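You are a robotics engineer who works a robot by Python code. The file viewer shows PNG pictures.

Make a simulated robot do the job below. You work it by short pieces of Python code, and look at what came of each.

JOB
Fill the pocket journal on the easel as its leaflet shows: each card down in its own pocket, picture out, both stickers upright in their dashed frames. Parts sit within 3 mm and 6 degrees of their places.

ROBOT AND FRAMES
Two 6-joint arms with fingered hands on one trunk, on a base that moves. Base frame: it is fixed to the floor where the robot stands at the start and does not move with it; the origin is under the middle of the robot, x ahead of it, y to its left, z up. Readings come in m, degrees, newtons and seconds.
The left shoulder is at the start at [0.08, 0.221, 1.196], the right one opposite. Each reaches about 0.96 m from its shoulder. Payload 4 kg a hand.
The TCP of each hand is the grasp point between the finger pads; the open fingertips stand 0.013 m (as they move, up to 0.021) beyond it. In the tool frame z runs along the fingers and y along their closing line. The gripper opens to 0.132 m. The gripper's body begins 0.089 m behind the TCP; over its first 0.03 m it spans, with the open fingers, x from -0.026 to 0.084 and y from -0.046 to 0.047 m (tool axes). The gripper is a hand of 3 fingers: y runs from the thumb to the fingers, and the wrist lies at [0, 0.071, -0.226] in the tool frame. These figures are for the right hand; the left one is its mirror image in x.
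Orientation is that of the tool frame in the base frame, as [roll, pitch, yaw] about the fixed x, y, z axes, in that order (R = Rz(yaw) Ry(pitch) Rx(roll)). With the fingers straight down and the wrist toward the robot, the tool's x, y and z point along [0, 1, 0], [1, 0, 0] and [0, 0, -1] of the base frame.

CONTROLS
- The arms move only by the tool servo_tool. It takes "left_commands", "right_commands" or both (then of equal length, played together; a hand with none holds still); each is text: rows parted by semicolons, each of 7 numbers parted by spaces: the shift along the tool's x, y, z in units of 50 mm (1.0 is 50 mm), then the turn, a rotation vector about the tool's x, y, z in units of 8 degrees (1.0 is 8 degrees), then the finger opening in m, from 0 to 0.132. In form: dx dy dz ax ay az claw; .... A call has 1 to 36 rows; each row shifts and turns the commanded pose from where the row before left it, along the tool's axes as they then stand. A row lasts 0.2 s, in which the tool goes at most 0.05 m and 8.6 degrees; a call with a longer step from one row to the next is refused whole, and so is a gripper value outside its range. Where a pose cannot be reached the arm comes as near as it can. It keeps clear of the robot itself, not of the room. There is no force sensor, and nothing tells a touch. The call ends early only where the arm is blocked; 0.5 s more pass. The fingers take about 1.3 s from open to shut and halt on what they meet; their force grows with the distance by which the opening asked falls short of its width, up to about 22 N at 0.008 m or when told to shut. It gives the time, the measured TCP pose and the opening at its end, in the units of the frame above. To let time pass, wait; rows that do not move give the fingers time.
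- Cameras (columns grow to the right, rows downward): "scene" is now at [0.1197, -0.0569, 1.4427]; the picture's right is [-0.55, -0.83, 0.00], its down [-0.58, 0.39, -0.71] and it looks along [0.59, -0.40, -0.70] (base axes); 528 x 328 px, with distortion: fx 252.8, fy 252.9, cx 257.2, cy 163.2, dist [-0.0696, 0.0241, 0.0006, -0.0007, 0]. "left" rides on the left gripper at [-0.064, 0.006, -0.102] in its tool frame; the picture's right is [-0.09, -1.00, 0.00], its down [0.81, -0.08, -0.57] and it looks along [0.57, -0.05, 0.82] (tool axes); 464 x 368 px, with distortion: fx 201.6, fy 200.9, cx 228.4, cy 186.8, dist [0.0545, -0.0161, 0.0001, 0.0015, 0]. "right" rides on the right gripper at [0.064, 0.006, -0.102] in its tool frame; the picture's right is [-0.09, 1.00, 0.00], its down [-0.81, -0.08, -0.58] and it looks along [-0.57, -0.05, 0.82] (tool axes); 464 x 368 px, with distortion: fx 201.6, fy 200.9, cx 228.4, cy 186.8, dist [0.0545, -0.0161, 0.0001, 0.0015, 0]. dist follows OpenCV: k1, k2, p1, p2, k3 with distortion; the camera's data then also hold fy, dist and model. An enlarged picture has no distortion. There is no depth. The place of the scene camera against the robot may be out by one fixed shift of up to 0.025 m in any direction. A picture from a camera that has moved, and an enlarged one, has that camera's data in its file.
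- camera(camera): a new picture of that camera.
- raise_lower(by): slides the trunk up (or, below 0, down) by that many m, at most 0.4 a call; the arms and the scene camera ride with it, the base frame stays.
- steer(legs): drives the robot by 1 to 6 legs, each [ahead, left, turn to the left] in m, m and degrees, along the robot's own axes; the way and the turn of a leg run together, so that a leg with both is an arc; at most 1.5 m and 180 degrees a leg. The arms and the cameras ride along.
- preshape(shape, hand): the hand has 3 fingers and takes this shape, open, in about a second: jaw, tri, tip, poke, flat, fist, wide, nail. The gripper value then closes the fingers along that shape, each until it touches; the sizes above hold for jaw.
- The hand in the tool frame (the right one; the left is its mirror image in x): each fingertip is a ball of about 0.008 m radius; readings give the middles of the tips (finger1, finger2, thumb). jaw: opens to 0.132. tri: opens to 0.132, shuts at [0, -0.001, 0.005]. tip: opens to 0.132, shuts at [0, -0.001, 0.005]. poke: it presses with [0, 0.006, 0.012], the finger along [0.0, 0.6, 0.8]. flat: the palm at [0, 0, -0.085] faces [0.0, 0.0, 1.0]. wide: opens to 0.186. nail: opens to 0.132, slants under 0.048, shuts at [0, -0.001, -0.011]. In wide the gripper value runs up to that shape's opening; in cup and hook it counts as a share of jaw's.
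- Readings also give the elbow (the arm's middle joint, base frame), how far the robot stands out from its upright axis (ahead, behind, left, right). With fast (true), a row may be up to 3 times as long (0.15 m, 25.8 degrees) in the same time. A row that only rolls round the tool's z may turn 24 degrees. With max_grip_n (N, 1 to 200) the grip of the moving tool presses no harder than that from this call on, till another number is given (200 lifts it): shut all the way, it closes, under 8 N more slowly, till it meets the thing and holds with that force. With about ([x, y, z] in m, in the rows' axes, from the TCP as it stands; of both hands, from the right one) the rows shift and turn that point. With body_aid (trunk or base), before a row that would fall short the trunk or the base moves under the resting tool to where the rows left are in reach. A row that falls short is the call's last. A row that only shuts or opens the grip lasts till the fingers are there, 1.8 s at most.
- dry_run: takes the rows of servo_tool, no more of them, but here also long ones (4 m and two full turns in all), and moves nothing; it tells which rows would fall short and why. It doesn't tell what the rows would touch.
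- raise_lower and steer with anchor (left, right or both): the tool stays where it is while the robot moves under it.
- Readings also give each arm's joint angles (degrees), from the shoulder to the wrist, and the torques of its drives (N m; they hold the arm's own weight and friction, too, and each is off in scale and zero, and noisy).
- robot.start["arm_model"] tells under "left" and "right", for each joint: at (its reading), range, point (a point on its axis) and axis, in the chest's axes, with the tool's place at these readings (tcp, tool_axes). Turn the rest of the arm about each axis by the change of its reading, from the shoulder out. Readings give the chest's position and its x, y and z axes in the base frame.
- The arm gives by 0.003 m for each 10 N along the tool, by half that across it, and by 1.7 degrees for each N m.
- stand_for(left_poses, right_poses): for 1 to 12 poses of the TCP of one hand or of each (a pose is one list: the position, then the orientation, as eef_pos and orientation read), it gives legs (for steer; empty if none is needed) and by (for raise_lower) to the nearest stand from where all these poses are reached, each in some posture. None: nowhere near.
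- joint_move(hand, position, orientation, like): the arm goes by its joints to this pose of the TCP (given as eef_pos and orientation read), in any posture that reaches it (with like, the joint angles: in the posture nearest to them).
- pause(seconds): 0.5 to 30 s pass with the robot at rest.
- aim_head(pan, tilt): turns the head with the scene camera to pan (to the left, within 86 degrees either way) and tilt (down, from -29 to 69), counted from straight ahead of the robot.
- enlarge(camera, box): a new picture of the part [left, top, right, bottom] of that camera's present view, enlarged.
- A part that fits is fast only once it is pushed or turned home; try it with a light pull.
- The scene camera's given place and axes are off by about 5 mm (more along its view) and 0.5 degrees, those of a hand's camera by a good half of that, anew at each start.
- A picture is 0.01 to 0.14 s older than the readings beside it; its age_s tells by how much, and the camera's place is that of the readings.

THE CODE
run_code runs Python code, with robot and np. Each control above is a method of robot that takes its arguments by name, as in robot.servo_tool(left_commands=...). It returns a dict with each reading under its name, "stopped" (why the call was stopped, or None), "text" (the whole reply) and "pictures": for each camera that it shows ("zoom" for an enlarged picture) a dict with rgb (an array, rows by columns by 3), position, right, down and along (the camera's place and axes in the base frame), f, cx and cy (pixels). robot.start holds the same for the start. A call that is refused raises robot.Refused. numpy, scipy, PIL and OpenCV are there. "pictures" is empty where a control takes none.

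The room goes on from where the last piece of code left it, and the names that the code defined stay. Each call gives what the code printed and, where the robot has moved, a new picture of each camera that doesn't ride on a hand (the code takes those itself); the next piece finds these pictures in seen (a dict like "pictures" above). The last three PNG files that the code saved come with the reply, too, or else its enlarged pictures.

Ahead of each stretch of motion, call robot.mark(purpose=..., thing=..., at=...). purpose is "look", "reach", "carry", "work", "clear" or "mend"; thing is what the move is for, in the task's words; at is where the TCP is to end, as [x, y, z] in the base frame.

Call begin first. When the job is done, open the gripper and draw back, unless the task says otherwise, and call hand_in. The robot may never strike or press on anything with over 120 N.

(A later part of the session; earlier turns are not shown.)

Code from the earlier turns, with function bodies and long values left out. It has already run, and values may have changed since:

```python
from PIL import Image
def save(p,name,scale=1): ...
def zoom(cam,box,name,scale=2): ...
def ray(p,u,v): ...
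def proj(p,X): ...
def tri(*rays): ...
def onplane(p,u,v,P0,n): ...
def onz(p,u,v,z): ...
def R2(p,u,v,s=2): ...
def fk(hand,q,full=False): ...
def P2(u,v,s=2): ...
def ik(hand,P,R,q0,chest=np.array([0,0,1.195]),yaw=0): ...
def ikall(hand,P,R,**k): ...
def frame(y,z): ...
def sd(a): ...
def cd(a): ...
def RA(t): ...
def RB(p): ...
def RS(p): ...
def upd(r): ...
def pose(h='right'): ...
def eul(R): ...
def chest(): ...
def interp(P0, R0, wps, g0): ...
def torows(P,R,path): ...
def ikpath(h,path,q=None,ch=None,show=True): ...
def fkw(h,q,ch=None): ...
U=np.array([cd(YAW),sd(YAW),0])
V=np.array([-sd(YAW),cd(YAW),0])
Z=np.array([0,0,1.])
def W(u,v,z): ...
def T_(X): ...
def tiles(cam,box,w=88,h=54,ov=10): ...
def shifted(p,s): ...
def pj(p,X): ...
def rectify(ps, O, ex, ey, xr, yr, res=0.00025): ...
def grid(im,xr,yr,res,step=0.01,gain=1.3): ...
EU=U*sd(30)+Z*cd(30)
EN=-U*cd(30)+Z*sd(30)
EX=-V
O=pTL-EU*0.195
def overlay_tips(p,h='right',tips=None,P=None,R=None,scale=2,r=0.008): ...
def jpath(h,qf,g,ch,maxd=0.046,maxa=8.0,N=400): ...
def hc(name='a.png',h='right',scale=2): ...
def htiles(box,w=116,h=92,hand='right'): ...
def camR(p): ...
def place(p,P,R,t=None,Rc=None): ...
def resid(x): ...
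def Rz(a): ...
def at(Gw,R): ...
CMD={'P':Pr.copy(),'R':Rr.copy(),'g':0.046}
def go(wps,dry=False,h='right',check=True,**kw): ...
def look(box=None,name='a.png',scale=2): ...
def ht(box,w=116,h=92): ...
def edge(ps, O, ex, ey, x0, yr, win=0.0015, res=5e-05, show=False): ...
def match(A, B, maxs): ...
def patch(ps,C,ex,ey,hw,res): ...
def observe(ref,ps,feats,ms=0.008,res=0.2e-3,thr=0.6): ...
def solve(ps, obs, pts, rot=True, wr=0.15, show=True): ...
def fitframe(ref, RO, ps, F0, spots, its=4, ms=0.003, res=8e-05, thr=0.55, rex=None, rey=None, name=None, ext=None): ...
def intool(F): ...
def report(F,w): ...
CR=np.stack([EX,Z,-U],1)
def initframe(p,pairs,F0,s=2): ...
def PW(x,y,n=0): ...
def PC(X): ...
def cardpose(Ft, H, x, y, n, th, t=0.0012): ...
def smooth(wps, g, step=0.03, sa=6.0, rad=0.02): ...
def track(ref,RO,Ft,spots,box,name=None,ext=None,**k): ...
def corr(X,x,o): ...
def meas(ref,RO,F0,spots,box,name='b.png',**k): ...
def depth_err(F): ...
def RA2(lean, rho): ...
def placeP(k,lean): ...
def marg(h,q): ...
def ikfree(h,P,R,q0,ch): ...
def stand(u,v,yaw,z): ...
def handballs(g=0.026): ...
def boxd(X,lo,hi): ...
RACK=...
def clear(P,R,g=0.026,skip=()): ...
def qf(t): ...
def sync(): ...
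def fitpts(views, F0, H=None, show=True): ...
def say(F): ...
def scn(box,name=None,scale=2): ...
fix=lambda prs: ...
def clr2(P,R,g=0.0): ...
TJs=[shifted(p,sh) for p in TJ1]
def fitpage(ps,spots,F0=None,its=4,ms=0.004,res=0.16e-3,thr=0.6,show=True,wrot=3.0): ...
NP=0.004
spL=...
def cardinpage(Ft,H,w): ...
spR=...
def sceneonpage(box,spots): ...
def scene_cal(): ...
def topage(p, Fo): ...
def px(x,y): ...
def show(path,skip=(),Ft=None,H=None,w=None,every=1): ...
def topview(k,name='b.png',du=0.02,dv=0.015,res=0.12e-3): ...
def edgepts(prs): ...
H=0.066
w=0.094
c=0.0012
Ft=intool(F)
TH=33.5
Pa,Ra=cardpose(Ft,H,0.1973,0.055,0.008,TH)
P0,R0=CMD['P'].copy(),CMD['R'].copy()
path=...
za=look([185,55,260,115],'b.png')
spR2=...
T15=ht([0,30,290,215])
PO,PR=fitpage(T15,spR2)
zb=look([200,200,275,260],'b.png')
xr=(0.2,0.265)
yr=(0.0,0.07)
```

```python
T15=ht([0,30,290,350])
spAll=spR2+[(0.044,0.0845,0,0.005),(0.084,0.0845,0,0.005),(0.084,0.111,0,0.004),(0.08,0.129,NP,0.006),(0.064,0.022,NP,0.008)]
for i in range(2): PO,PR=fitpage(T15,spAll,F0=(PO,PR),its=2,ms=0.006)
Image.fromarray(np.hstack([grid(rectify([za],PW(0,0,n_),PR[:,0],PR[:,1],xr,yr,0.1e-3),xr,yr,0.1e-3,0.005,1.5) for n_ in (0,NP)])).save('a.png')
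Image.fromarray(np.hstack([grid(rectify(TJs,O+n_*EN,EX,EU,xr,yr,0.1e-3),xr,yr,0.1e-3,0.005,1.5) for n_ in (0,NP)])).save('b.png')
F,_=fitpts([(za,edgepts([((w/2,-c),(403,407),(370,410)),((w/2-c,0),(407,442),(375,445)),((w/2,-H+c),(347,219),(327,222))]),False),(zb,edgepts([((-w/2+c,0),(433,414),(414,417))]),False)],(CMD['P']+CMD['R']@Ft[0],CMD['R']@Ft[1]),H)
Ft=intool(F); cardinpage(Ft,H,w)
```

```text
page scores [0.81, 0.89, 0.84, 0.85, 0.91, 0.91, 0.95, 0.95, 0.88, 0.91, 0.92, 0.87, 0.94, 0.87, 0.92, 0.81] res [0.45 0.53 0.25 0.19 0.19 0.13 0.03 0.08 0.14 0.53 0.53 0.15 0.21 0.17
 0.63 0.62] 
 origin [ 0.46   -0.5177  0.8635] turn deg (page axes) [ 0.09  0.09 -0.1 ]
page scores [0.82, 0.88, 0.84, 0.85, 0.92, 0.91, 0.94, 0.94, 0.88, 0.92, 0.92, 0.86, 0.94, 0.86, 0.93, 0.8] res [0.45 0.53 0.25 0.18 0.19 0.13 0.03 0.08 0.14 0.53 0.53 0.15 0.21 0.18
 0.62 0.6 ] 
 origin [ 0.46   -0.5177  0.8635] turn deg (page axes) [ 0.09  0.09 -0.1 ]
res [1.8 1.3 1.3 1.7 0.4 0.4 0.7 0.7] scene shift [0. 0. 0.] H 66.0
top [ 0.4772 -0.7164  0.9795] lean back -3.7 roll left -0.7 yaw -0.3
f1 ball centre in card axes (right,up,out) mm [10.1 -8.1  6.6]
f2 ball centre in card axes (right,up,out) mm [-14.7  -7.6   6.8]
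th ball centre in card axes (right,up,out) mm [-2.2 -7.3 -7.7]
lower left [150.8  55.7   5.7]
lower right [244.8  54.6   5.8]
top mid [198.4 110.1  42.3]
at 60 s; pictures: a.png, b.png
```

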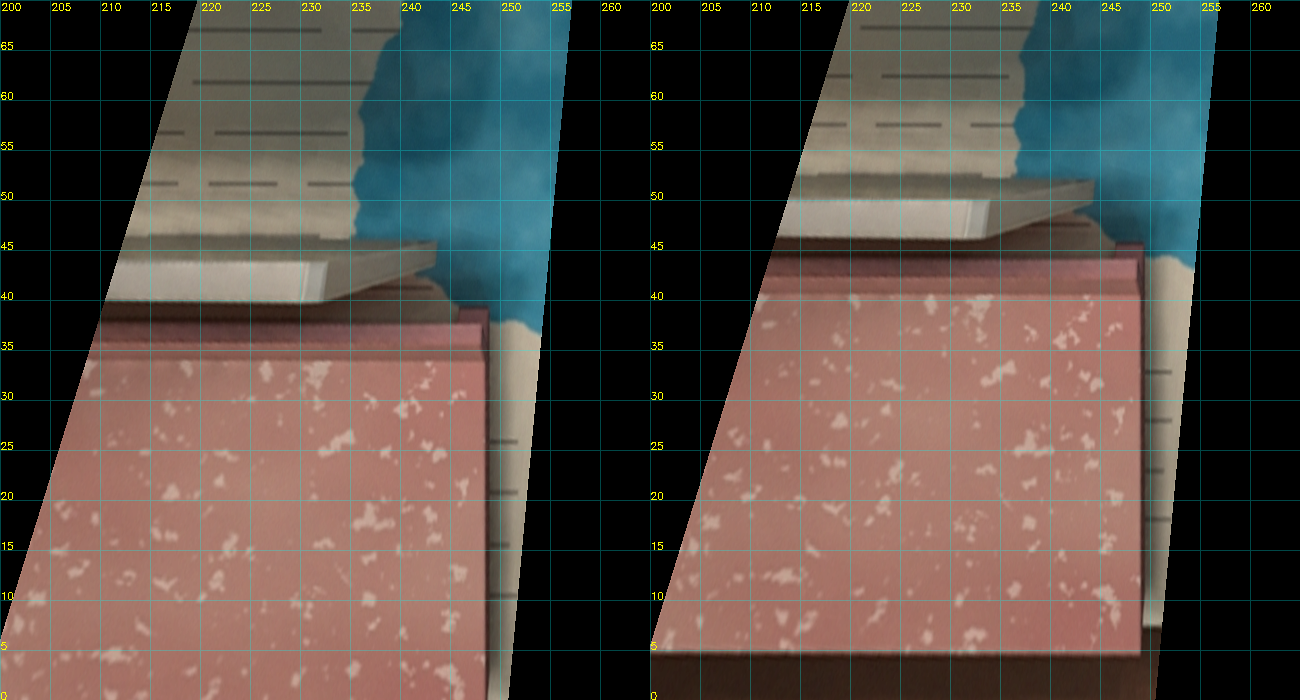

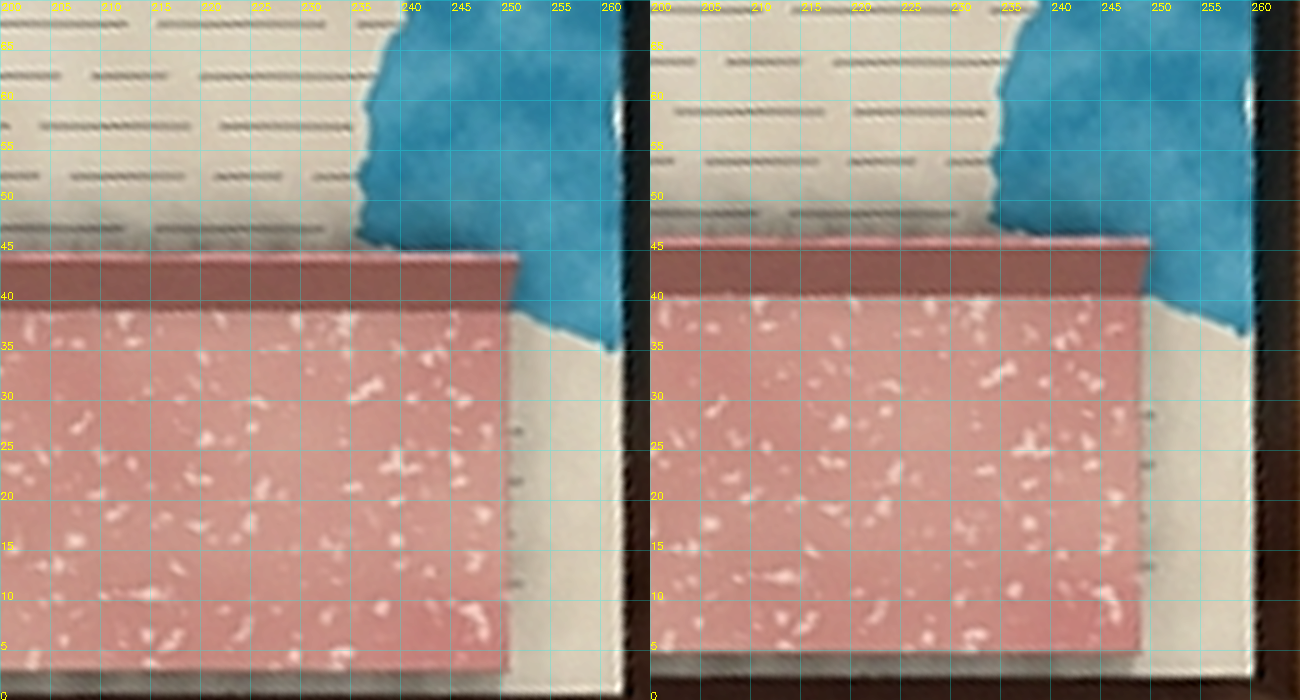

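```python
NP=0.0047
fixn=lambda sp:[(x,y,NP if n>0 else 0,hw) for x,y,n,hw in sp]
spL,spR,spR2,spAll=map(fixn,(spL,spR,spR2,spAll))
PO,PR=fitpage(T15,spAll,F0=(PO,PR),its=3,ms=0.005)
def onpage(p,uv,n=0): return PC(onplane(p,*P2(*uv),PW(0,0,n),PR[:,2]))*1000
print(onpage(za,(376,163)),onpage(za,(372,108)),'lip top inner',); cardinpage(Ft,H,w)
xin=onpage(za,(376,163))[0]/1000; xc=xin-0.001-w/2; print(xc)
P1,R1=cardpose(Ft,H,xc,0.051,0.0015,TH); P2_,R2_=cardpose(Ft,H,xc,0.0428,0.0005,TH)
print(clear(P1,R1,0,skip=('green',)),clear(P2_,R2_,0,skip=('green',)))
robot.mark(purpose='carry',thing='green photo card',at=P2_.round(3).tolist())
go([(P1,R1,0.0,0.004),(P2_,R2_,0.0,0.003)])
za=look([185,55,260,115],'a.png')
T16=ht([0,30,290,350]); PO,PR=fitpage(T16,spAll,its=3,ms=0.005); cardinpage(Ft,H,w)
zs16=scn([225,228,265,256],'b.png')
```

```text
page scores [0.83, 0.9, 0.85, 0.85, 0.93, 0.92, 0.95, 0.95, 0.87, 0.91, 0.92, 0.87, 0.96, 0.88, 0.0, 0.0] res [0.93 1.01 0.35 0.11 0.27 0.1  0.05 0.17 0.32 1.04 1.06 0.17 0.12 0.07] 
 origin [ 0.4597 -0.518   0.864 ] turn deg (page axes) [ 0.18  0.35 -0.14]
[245.4768  38.4116  -0.    ] [248.3863  38.0567   0.    ] lip top inner
lower left [150.5  55.5   5.8]
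lower right [244.5  54.5   6.2]
top mid [197.9 110.   42.5]
0.19747679598887757
('upP', 2.5, 2) ('upP', 2.7, 2)
rows 5 max dq 0.9 end [   8.   -5.  127.   -9.  -84. -167.] J6 range -86.0 -84.0 elbow max 127.0
stopped None t 61.8 err mm (u,v,z) [ 1.9  0.3 -0.7] deg [-0.18  0.13 -0.07] grip 0.0 [[0.0121, 0.006, 0.0057], [-0.0127, 0.0064, 0.0052], [0.0004, -0.0082, 0.0037]]
page scores [0.92, 0.91, 0.69, 0.9, 0.9, 0.75, 0.94, 0.92, 0.92, 0.91, 0.93, 0.86, 0.95, 0.86, 0.0, 0.0] res [0.93 0.99 0.41 0.09 0.3  0.13 0.05 0.17 0.31 1.02 1.05 0.17 0.12 0.07] 
 origin [ 0.4581 -0.5186  0.8648] turn deg (page axes) [ 0.25  0.5  -0.29]
lower left [149.7  43.3  -1. ]
lower right [243.7  43.6  -0.7]
top mid [196.5  98.5  35.5]
at 62 s; pictures: scene, a.png, b.png
```

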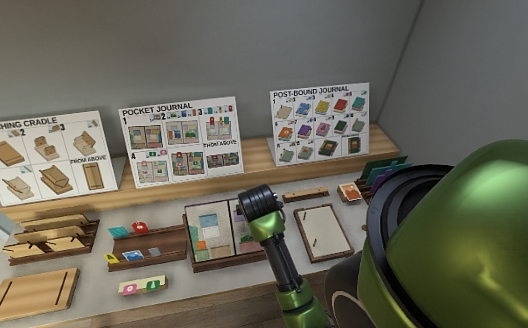

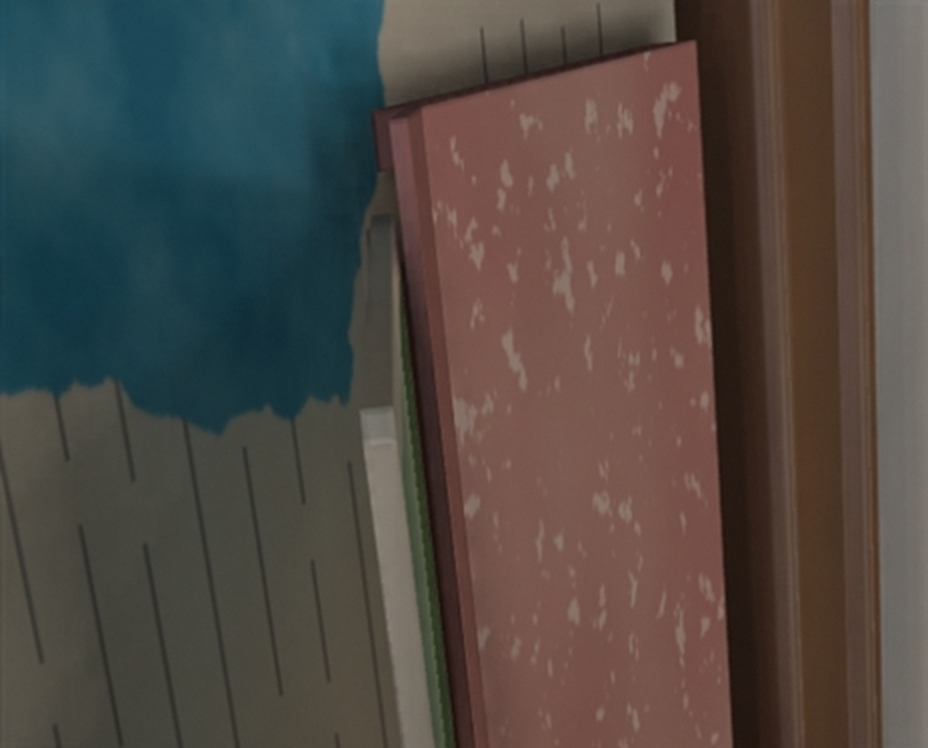

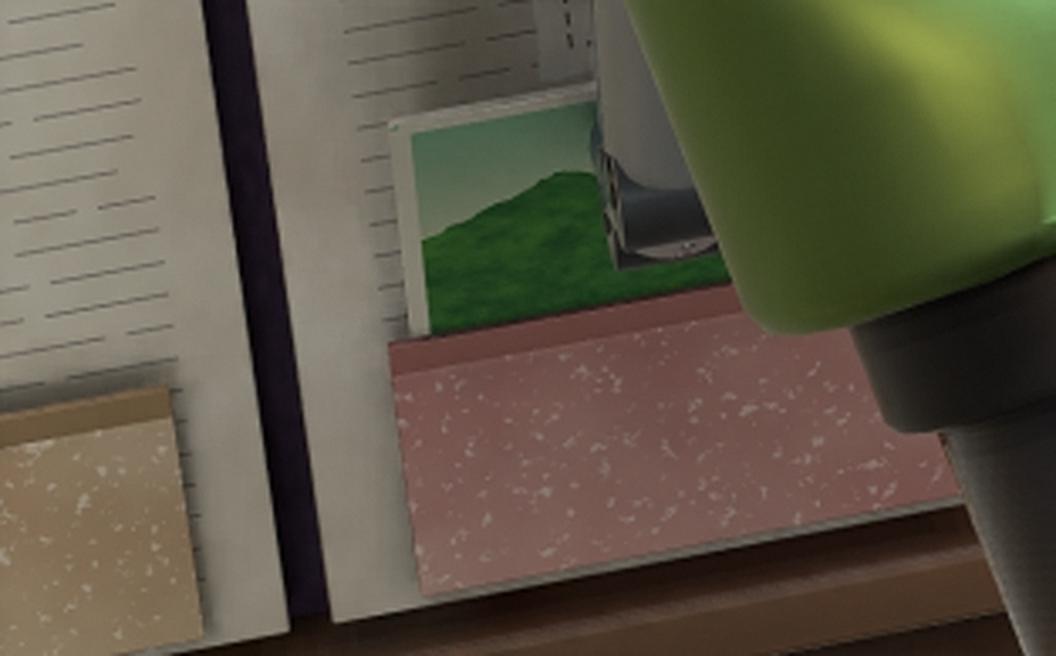

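```python
for NP in (0.003,0.0034):
    spL,spR,spR2,spAll=map(fixn,(spL,spR,spR2,spAll))
    PO,PR=fitpage(T16,spAll,F0=(PO,PR),its=3,ms=0.005)
F,_=fitpts([(za,edgepts([((w/2,-c),(392,407),(360,409)),((w/2-c,0),(395,441),(363,444)),((w/2,-H+c),(393,214),(372,217))]),False)],(CMD['P']+CMD['R']@Ft[0],CMD['R']@Ft[1]),H)
zb=look([200,200,275,260],'b.png')
print(onpage(za,(380,171)),onpage(za,(373,112)),'card corner if on page',onpage(za,(372,217),0.0006))
xr=(0.22,0.26);yr=(0.025,0.06)
Image.fromarray(grid(rectify([za],PW(0,0,0.0005),PR[:,0],PR[:,1],xr,yr,0.05e-3),xr,yr,0.05e-3,0.002,1.8)).save('a.png')
Fo=fitpage([scn([190,195,280,251]),scn([190,215,280,271])],spL+[(0.16,0.022,NP,0.008),(0.18,0.022,NP,0.008),(0.198,0.022,NP,0.008)],F0=(PO,PR),ms=0.006,wrot=30)
q=topage(zs16,Fo); xr=(0.135,0.175);yr=(0.025,0.06)
Image.fromarray(grid(rectify([q],PW(0,0,0.006),PR[:,0],PR[:,1],xr,yr,0.05e-3),xr,yr,0.05e-3,0.002,1.8)).save('c.png')
```

```text
page scores [0.92, 0.91, 0.69, 0.9, 0.89, 0.77, 0.95, 0.91, 0.93, 0.9, 0.93, 0.86, 0.95, 0.87, 0.93, 0.8] res [0.14 0.07 0.04 0.05 0.09 0.03 0.1  0.09 0.08 0.05 0.11 0.04 0.1  0.05
 0.25 0.06] 
 origin [ 0.458  -0.518   0.8642] turn deg (page axes) [-0.07  0.11 -0.18]
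page scores [0.91, 0.92, 0.69, 0.9, 0.9, 0.75, 0.95, 0.93, 0.94, 0.91, 0.93, 0.86, 0.95, 0.88, 0.93, 0.81] res [0.08 0.16 0.11 0.13 0.06 0.08 0.04 0.02 0.04 0.14 0.12 0.08 0.07 0.07
 0.13 0.25] 
 origin [ 0.4582 -0.5181  0.8642] turn deg (page axes) [ 0.01  0.15 -0.21]
res [1.3 0.8 0.9 1.1 0.6 0.6] scene shift [0. 0. 0.] H 66.0
top [ 0.4775 -0.7141  0.9544] lean back -0.9 roll left 0.3 yaw -0.5
f1 ball centre in card axes (right,up,out) mm [12.   3.3  7.4]
f2 ball centre in card axes (right,up,out) mm [-12.8   4.    7.9]
th ball centre in card axes (right,up,out) mm [ 0.3  4.7 -6.8]
[246.2067  39.8382   0.    ] [249.1195  39.8535   0.    ] card corner if on page [244.1889  42.2306   0.6   ]
page scores [0.88, 0.93, 0.84, 0.89, 0.94, 0.94, 0.89, 0.91, 0.91, 0.91, 0.92, 0.94, 0.91, 0.88, 0.93] res [0.15 0.16 0.07 0.12 0.12 0.05 0.11 0.15 0.14 0.15 0.14 0.11 0.13 0.13
 0.16] 
 origin [ 0.4637 -0.5204  0.8639] turn deg (page axes) [-0.03 -0.03 -0.03]
at 62 s; pictures: b.png, a.png, c.png
```

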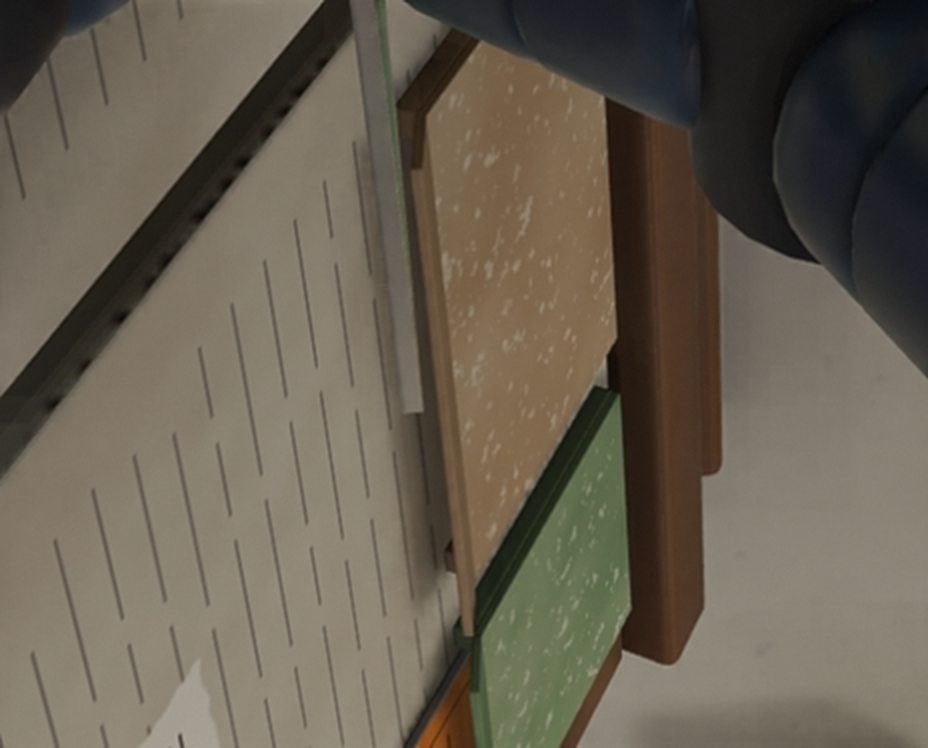

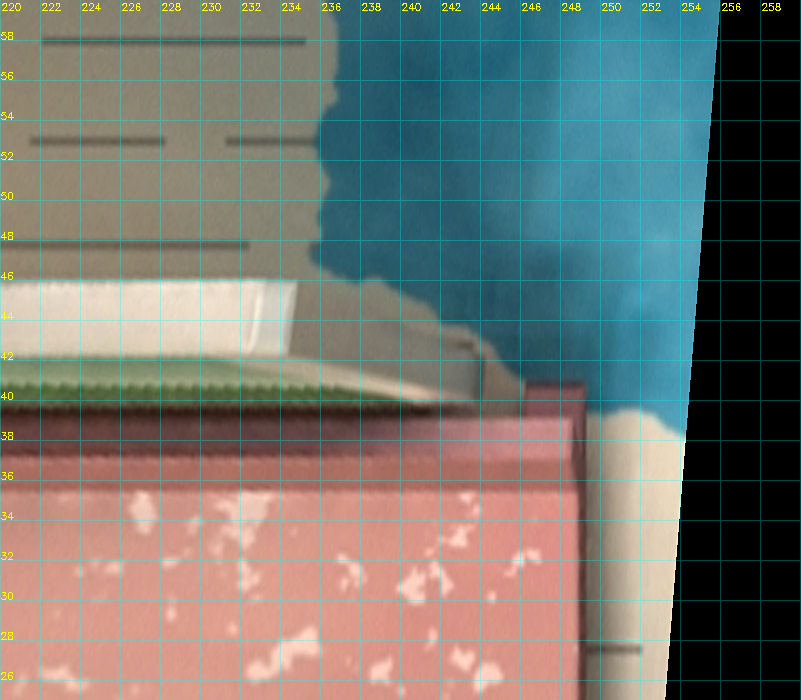

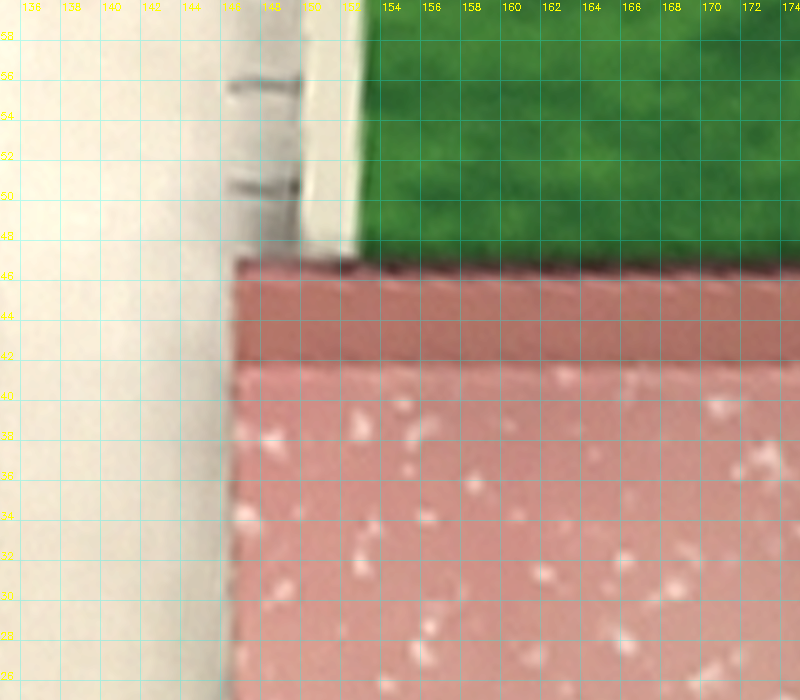

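```python
NP=0.0032; spL,spR,spR2,spAll=map(fixn,(spL,spR,spR2,spAll))
P0,R0=CMD['P'].copy(),CMD['R'].copy()
go([(P0+0.0009*EX-0.0006*EU+0.0005*EN,R0,0.0,0.003)])
za=look([185,55,260,115],None)
T16=ht([0,30,290,350]); PO,PR=fitpage(T16,spAll,its=3,ms=0.004)
xr=(0.22,0.26);yr=(0.025,0.06)
Image.fromarray(grid(rectify([za],PW(0,0,0.0005),PR[:,0],PR[:,1],xr,yr,0.05e-3),xr,yr,0.05e-3,0.002,1.8)).save('a.png')
```

```text
rows 1 max dq 0.4 end [   8.   -6.  127.   -9.  -84. -167.] J6 range -84.0 -84.0 elbow max 127.0
stopped None t 62.3 err mm (u,v,z) [1.3 1.8 0.2] deg [-0.18  0.13 -0.07] grip 0.0 [[0.0121, 0.006, 0.0057], [-0.0127, 0.0064, 0.0052], [0.0004, -0.0082, 0.0037]]
page scores [0.9, 0.92, 0.78, 0.83, 0.92, 0.92, 0.95, 0.94, 0.94, 0.91, 0.93, 0.87, 0.96, 0.89, 0.82, 0.81] res [0.05 0.07 0.06 0.09 0.03 0.03 0.08 0.06 0.02 0.05 0.03 0.04 0.06 0.02
 0.11 0.15] 
 origin [ 0.4587 -0.5183  0.8642] turn deg (page axes) [-0.06  0.11 -0.19]
at 62 s; pictures: scene, a.png
```

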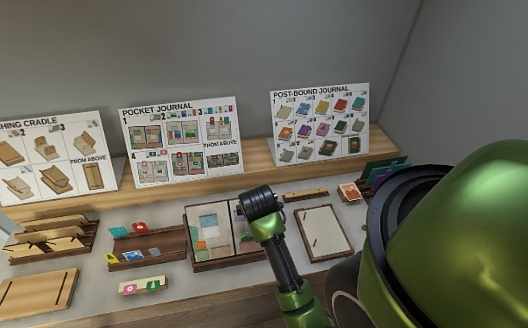

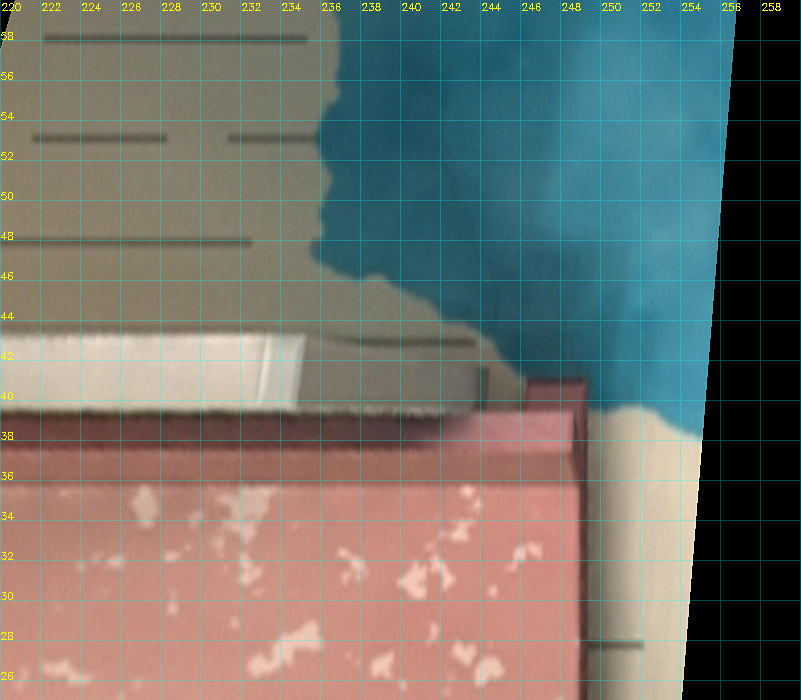

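```python
P0,R0=CMD['P'].copy(),CMD['R'].copy()
go([(P0+0.0009*EX,R0,0.0,0.003)])
za=look([185,55,260,115],None)
T16=ht([0,30,290,350]); PO,PR=fitpage(T16,spAll,its=3,ms=0.004)
Image.fromarray(grid(rectify([za],PW(0,0,0.0005),PR[:,0],PR[:,1],xr,yr,0.05e-3),xr,yr,0.05e-3,0.002,1.8)).save('a.png')
print(clear(CMD['P'],CMD['R'],0,skip=('green',)),clear(CMD['P'],CMD['R'],0.004,skip=('green',)))
```

```text
rows 1 max dq 0.4 end [   8.   -6.  127.   -9.  -84. -168.] J6 range -84.0 -84.0 elbow max 127.0
stopped None t 63.1 err mm (u,v,z) [-0.7  2.1  1. ] deg [-0.18  0.13 -0.07] grip 0.0 [[0.0121, 0.006, 0.0057], [-0.0127, 0.0064, 0.0052], [0.0004, -0.0082, 0.0037]]
page scores [0.91, 0.92, 0.69, 0.86, 0.92, 0.87, 0.95, 0.86, 0.94, 0.91, 0.93, 0.86, 0.95, 0.89, 0.88, 0.82] res [0.05 0.07 0.06 0.1  0.04 0.01 0.06 0.06 0.02 0.04 0.02 0.04 0.06 0.03
 0.12 0.14] 
 origin [ 0.4592 -0.5186  0.8641] turn deg (page axes) [-0.07  0.1  -0.19]
('upP', 2.7, 2) ('upP', 1.8, 2)
at 63 s; pictures: scene, a.png
```

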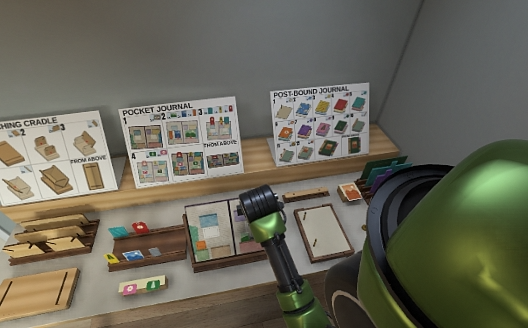

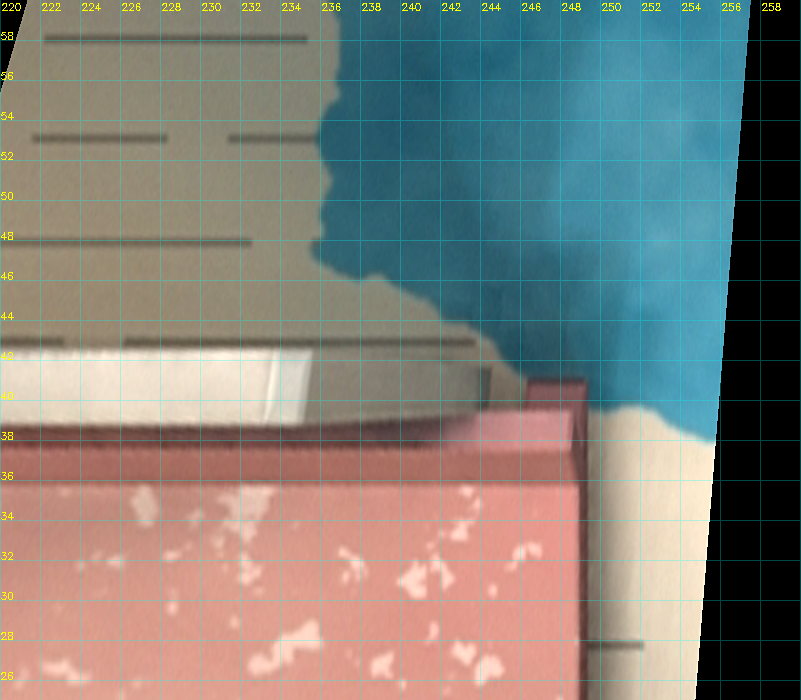

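```python
P0,R0=CMD['P'].copy(),CMD['R'].copy(); print(clr2(P0,R0,0.004))
Pe=P0+0.02*EU+0.003*EN
robot.mark(purpose='clear',thing='green photo card',at=Pe.round(3).tolist())
go([(P0,R0,0.004,0.01),(Pe,R0,0.004,0.005)])
h17=look(); zs17=scn([200,195,290,265],'b.png')
```

```text
(array([16.7105, 11.6215,  8.059 ]), array([197., 154.]))
rows 6 max dq 0.7 end [   8.   -3.  128.   -9.  -87. -168.] J6 range -87.0 -84.0 elbow max 128.0
stopped None t 65.2 err mm (u,v,z) [1.7 1.6 0.3] deg [-0.18  0.13 -0.07] grip 0.0043 [[0.0126, 0.0102, 0.005], [-0.0123, 0.0099, 0.0048], [-0.0003, -0.0117, 0.0036]]
at 65 s; pictures: scene, a.png, b.png
```

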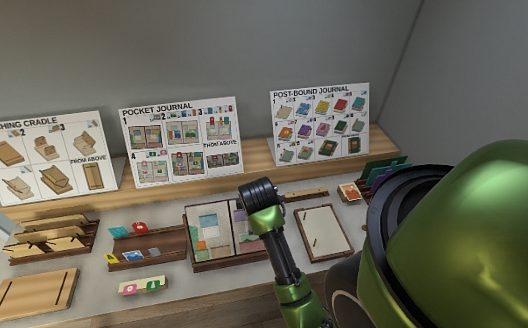

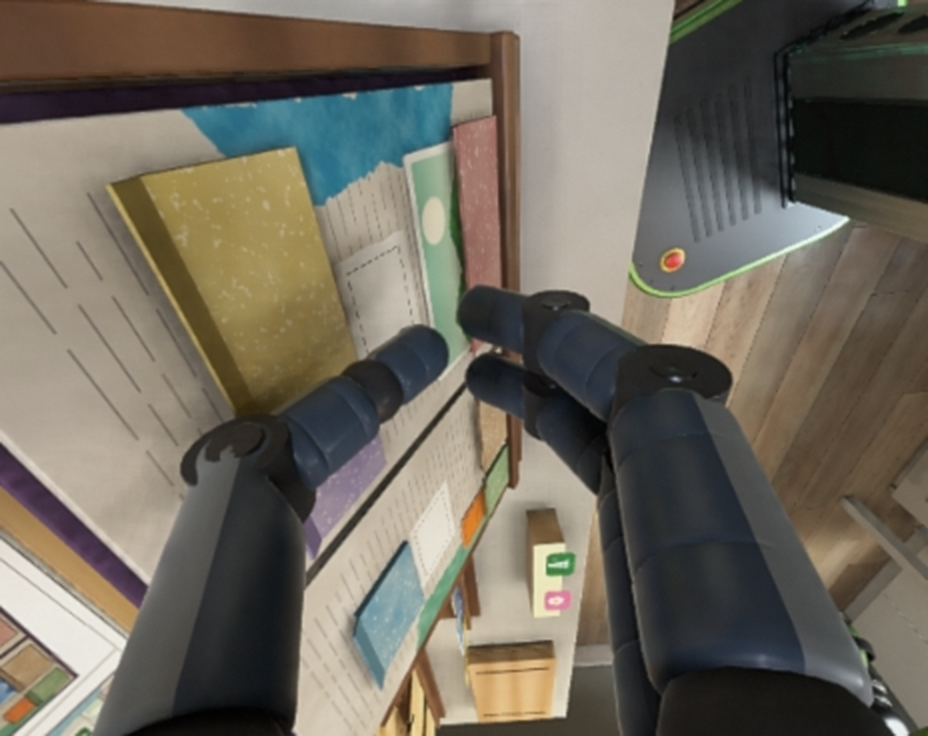

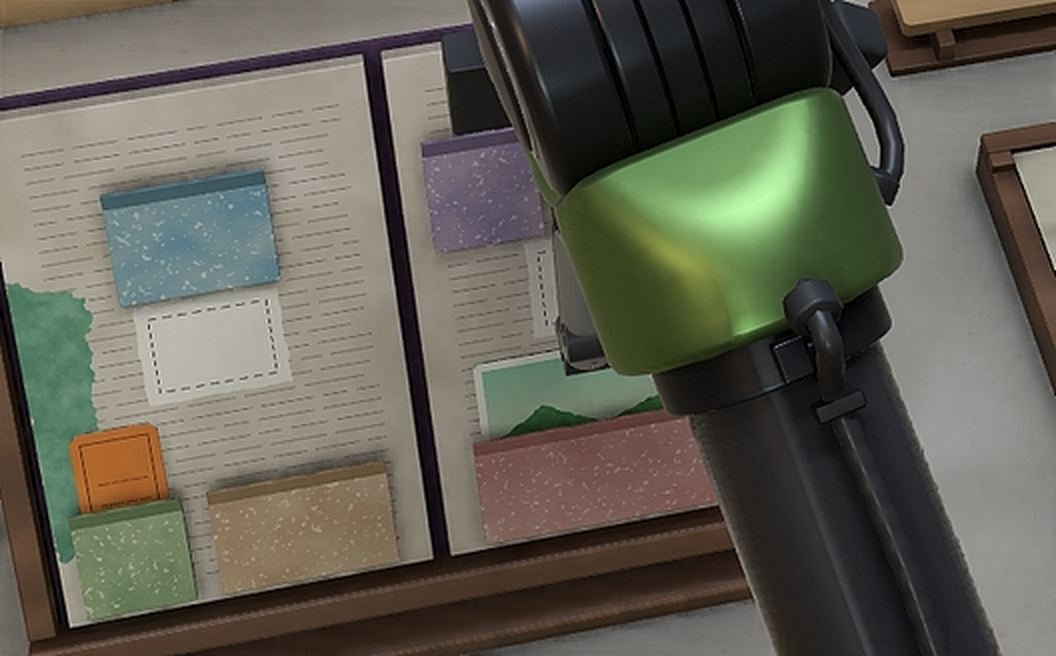

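```python
RACK.pop('green'); sync()
Rp=RA2(0,0); Gp=W(0.519,-0.3112,0.8908); Pg=at(Gp,Rp); Ppre=Pg+Z*0.042
P0,R0=CMD['P'].copy(),CMD['R'].copy()
path=smooth([(P0+0.022*EN+0.03*V,R0),(W(0.468,-0.45,0.985),Rp),(W(0.51,-0.335,0.955),Rp),(Ppre,Rp)],0.022,step=0.046,rad=0.05)
path[0]=(path[0][0],path[0][1],0.004)
show(path)
if min(clear(*p)[1] for p in path)>8:
    robot.mark(purpose='reach',thing='blue photo card',at=Pg.round(3).tolist())
    go(path); sync(); T18=topview('blue'); zs=scn([176,188,290,274],'c.png')
```

```text
[ 0.474 -0.697  0.988] ('upP', 17.3, 2)  [   4.   -3.  129.  -11.  -89. -165.]
[ 0.466 -0.671  0.992] ('upP', 22.3, 2)  [  -1.   -2.  129.  -14.  -91. -162.]
[ 0.466 -0.635  0.991] ('page', 27.0, 2)  [  -6.   -0.  126.  -17.  -91. -157.]
[ 0.467 -0.595  0.99 ] ('upP', 21.0, 2)  [ -12.    2.  123.  -21.  -92. -153.]
[ 0.467 -0.552  0.988] ('upP', 20.0, 2)  [ -17.    6.  119.  -24.  -92. -148.]
[ 0.467 -0.507  0.987] ('page', 24.4, 1)  [ -22.   10.  113.  -27.  -92. -144.]
[ 0.468 -0.463  0.985] ('page', 41.6, 2)  [ -26.   14.  107.  -29.  -92. -140.]
[ 0.478 -0.424  0.978] ('page', 71.8, 2)  [ -29.   18.   99.  -30.  -90. -136.]
[ 0.491 -0.387  0.969] ('gray', 62.8, 0)  [ -30.   23.   90.  -31.  -87. -133.]
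[ 0.503 -0.354  0.96 ] ('blue', 53.1, 0)  [ -31.   28.   81.  -31.  -84. -130.]
[ 0.512 -0.329  0.949] ('blue', 41.7, 0)  [ -32.   32.   72.  -32.  -80. -127.]
[ 0.518 -0.311  0.937] ('blue', 31.2, 8)  [ -33.   35.   65.  -33.  -77. -124.]
rows 12 max dq 9.1 end [ -33.   35.   65.  -33.  -77. -124.] J6 range -92.0 -77.0 elbow max 129.0
stopped None t 68.6 err mm (u,v,z) [-3.6  0.6 -0.5] deg [-0.1  0.2 -0. ] grip 0.0222 [[0.0113, 0.0192, 0.0048], [-0.0112, 0.0189, 0.0045], [-0.0008, -0.0204, 0.0039]]
at 69 s; pictures: scene, b.png, c.png
```

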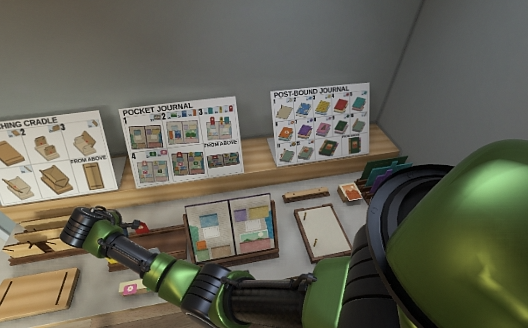

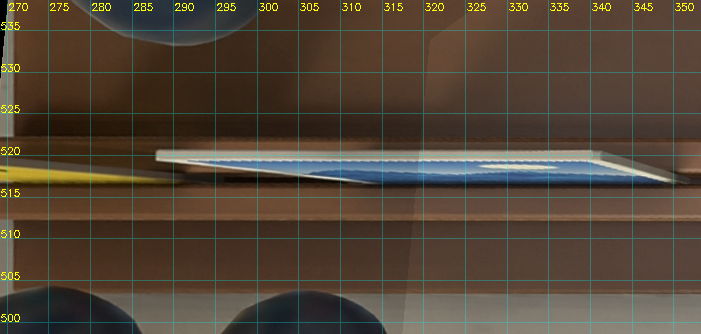

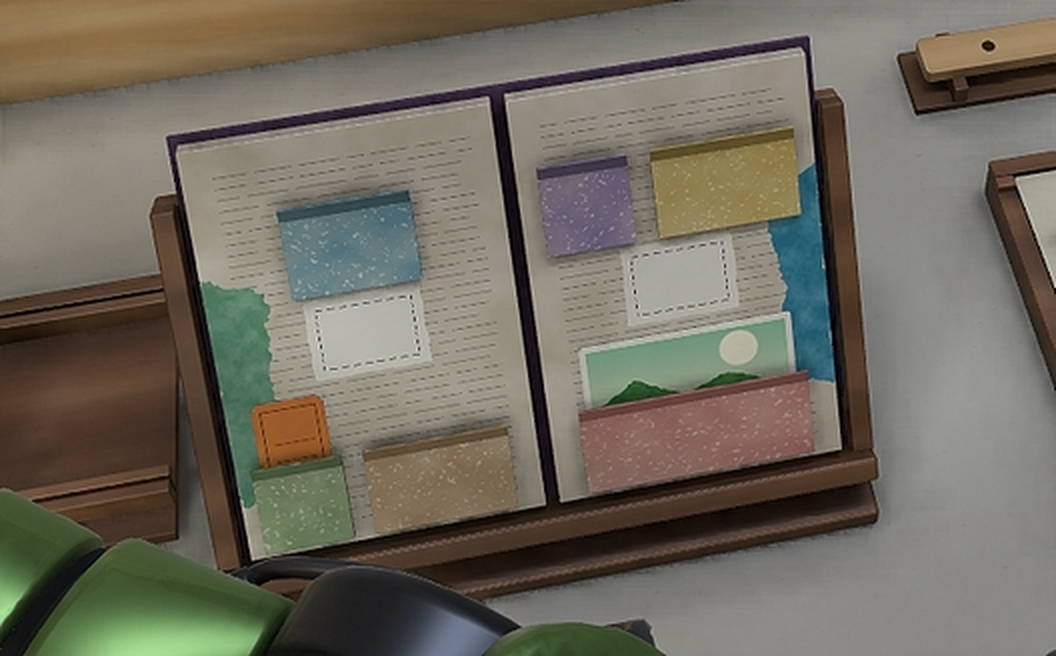

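```python
Gp=W(0.5197,-0.3146,0.8928); Pg=at(Gp,Rp)
go([(Pg+Z*0.016,Rp,0.016,0.03),(Pg,Rp,0.016,0.008),(Pg,Rp,0.0,0.01)],max_grip_n=6)
robot.mark(purpose='carry',thing='blue photo card',at=placeP('blue',0).round(3).tolist())
go([(Pg+Z*0.008,Rp,0.0,0.01),(Pg+Z*0.04-U*0.003,Rp,0.0,0.017)]); sync()
za=look([185,90,265,154],'a.png'); zb=look([195,170,275,234],'b.png')
```

```text
rows 4 max dq 3.8 end [ -32.   34.   60.  -33.  -72. -121.] J6 range -74.0 -72.0 elbow max 63.0
stopped None t 70.8 err mm (u,v,z) [-0.8 -0.4  1.4] deg [ 0.2 -0.4  0.1] grip 0.0 [[0.0117, 0.0071, 0.0058], [-0.0129, 0.0074, 0.0057], [-0.0004, -0.0072, 0.0041]]
rows 3 max dq 2.9 end [ -33.   34.   67.  -32.  -77. -125.] J6 range -77.0 -73.0 elbow max 67.0
stopped None t 72.0 err mm (u,v,z) [-0.2 -2.1  1.5] deg [ 0.2 -0.4 -0. ] grip 0.0 [[0.0117, 0.0071, 0.0058], [-0.0129, 0.0074, 0.0057], [-0.0004, -0.0072, 0.0041]]
at 72 s; pictures: scene, a.png, b.png
```

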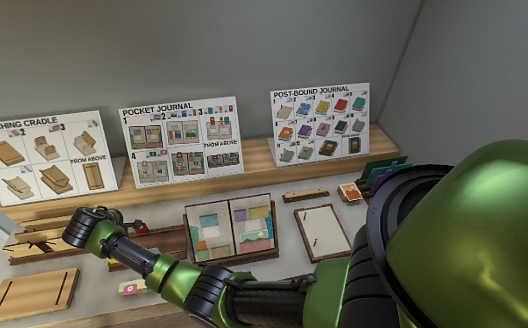

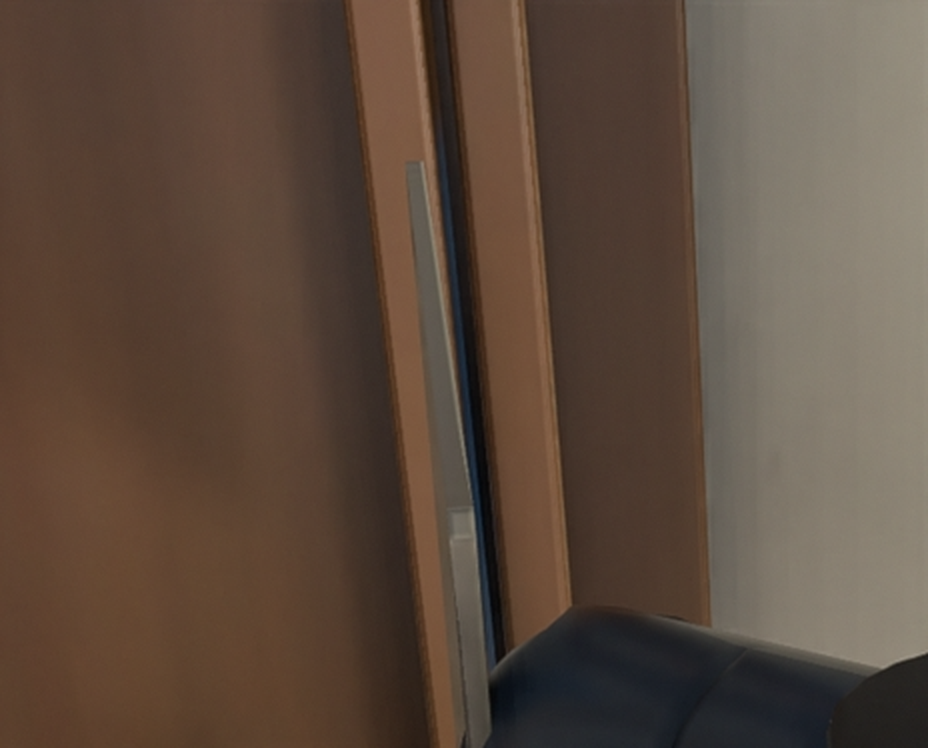

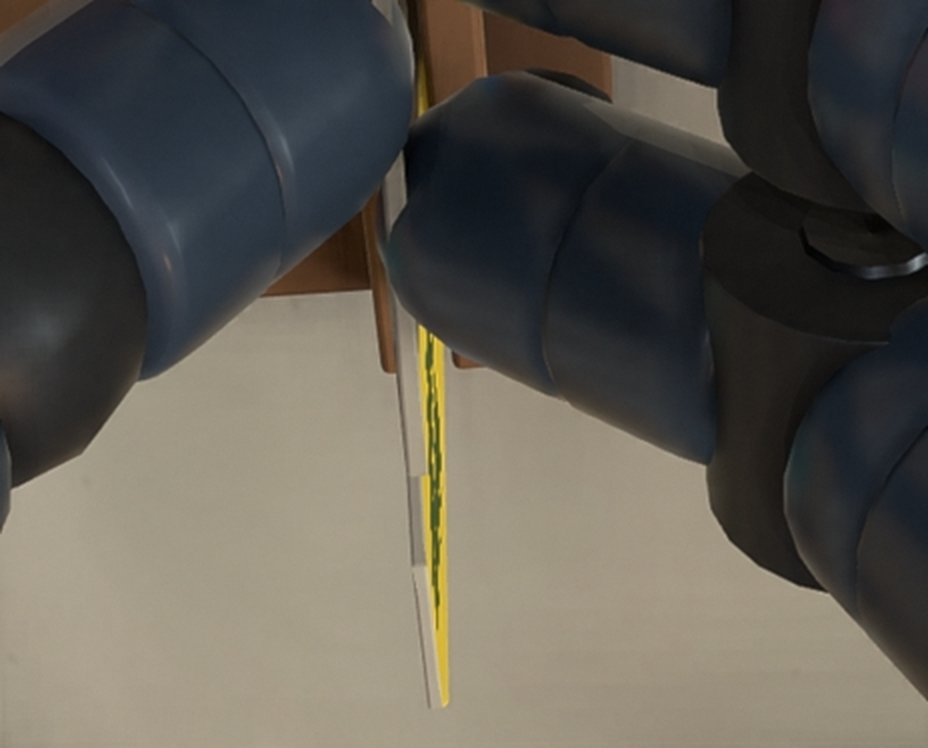

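```python
H=0.068;w=0.054
F,_=fitpts([(za,edgepts([((w/2,-c),(471,505),(445,508)),((w/2-c,0),(474,535),(450,538)),((w/2,-H+c),(422,160),(406,162))]),False),(zb,edgepts([((-w/2+c,0),(428,475),(410,477))]),False)],(W(0.517,-0.3146,0.938),CR),H)
Ft=intool(F)
for th in (31,32,33,34):
    Pi,Ri=cardpose(Ft,H,0.0845,0.041,0.0003,th); print(th,clr2(Pi,Ri),clear(Pi,Ri,0.0,skip=('blue',)),clear(Pi,Ri,0.005,skip=('blue',)))
z=look([195,135,275,200],'a.png')
```

```text
res [1.3 1.6 1.8 1.7 0.7 0.7 1.  1. ] scene shift [0. 0. 0.] H 68.0
top [ 0.5154 -0.3162  0.9381] lean back -3.9 roll left -0.2 yaw -1.2
f1 ball centre in card axes (right,up,out) mm [12.  -4.9  6.6]
f2 ball centre in card axes (right,up,out) mm [-12.6  -4.8   7.4]
th ball centre in card axes (right,up,out) mm [-0.4 -4.1 -7.5]
31 (array([18.6966, 12.9246,  8.069 ]), array([ 84., 159.])) ('upP', 0.6, 2) ('upP', -0.3, 2)
32 (array([19.7174, 14.3042, 10.1241]), array([ 84., 159.])) ('upP', 2.7, 2) ('upP', 1.7, 2)
33 (array([20.73  , 15.6768, 12.1728]), array([ 84., 158.])) ('upP', 4.8, 2) ('upP', 3.8, 2)
34 (array([21.7338, 17.042 , 14.2145]), array([ 84., 158.])) ('upP', 6.9, 2) ('upP', 5.9, 2)
at 72 s; pictures: a.png
```

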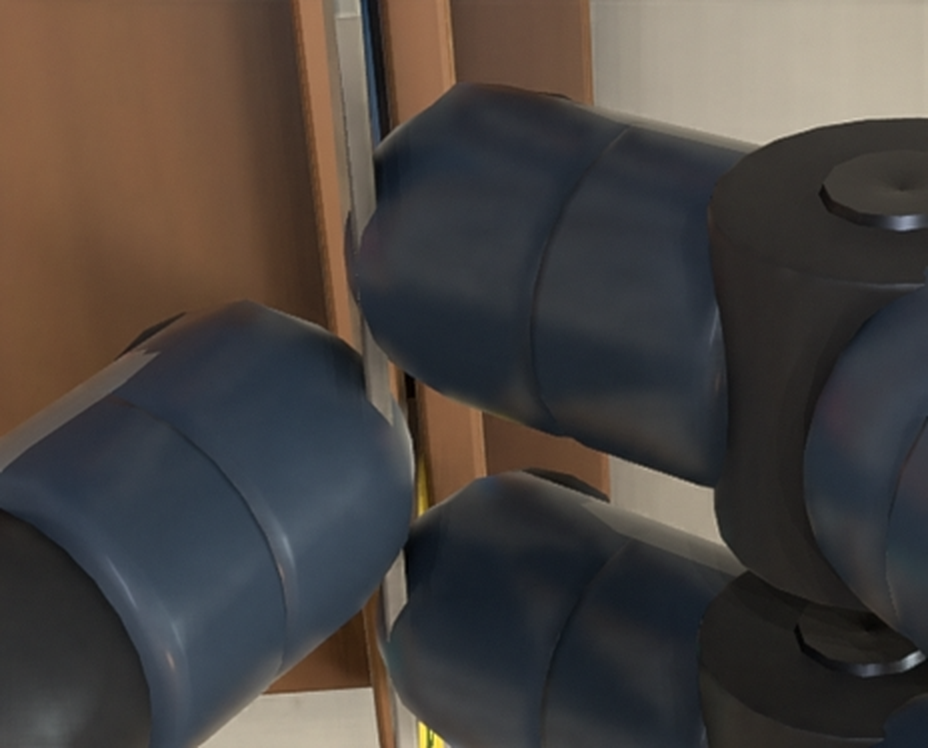

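```python
TH=33
PO=PO+W(0.0022,0.001,0)
Pa,Ra=cardpose(Ft,H,0.0845,0.053,0.0055,TH)
P0,R0=CMD['P'].copy(),CMD['R'].copy()
path=smooth([(W(0.475,-0.335,0.982),Ra),(W(0.458,-0.45,0.99),Ra),(Pa+0.016*EN+0.04*V,Ra),(Pa,Ra)],0.0,step=0.038,rad=0.05)
show(path,skip=('blue',),Ft=Ft,H=H,w=w)
if min(clear(*p,skip=('blue',))[1] for p in path)>4:
    robot.mark(purpose='carry',thing='blue photo card',at=Pa.round(3).tolist())
    go(path); sync(); za=look([185,90,265,154],'a.png'); zb=look([195,170,275,234],'b.png'); h19=look(None,'c.png')
```

```text
[ 0.503 -0.322  0.952] ('gray', 57.6, 8) card: gray 20 [ -33.   32.   73.  -32.  -81. -127.]
[ 0.487 -0.33   0.97 ] ('gray', 75.2, 0) card: gray 30 [ -34.   30.   80.  -31.  -85. -129.]
[ 0.474 -0.35   0.982] ('gray', 84.5, 0) card: gray 45 [ -34.   27.   87.  -31.  -88. -132.]
[ 0.468 -0.384  0.985] ('gray', 88.2, 0) card: gray 51 [ -32.   22.   95.  -30.  -90. -134.]
[ 0.462 -0.42   0.988] ('page', 83.7, 2) card: gray 57 [ -30.   18.  102.  -29.  -92. -137.]
[ 0.459 -0.457  0.99 ] ('page', 56.7, 2) card: page 33 [ -27.   14.  108.  -28.  -93. -140.]
[ 0.461 -0.494  0.989] ('page', 38.1, 2) card: lips 20 [ -24.   10.  113.  -26.  -92. -144.]
[ 0.463 -0.529  0.989] ('page', 35.3, 2) card: lips 18 [ -20.    7.  117.  -24.  -92. -147.]
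[ 0.466 -0.56   0.988] ('upP', 24.9, 2) card: lips 15 [ -16.    4.  120.  -22.  -91. -150.]
[ 0.473 -0.585  0.984] ('upP', 17.8, 2) card: lips 8 [ -12.    3.  121.  -20.  -89. -153.]
[ 0.479 -0.603  0.981] ('upP', 11.1, 2) card: lips 5 [  -9.    2.  122.  -18.  -88. -155.]
rows 11 max dq 7.5 end [  -9.    2.  122.  -18.  -88. -155.] J6 range -93.0 -81.0 elbow max 122.0
stopped None t 74.8 err mm (u,v,z) [1.6 3.7 0.6] deg [ 0.06  0.11 -0.05] grip 0.0 [[0.0117, 0.0071, 0.0058], [-0.0129, 0.0074, 0.0057], [-0.0004, -0.0072, 0.0041]]
at 75 s; pictures: scene, a.png, b.png, c.png
```

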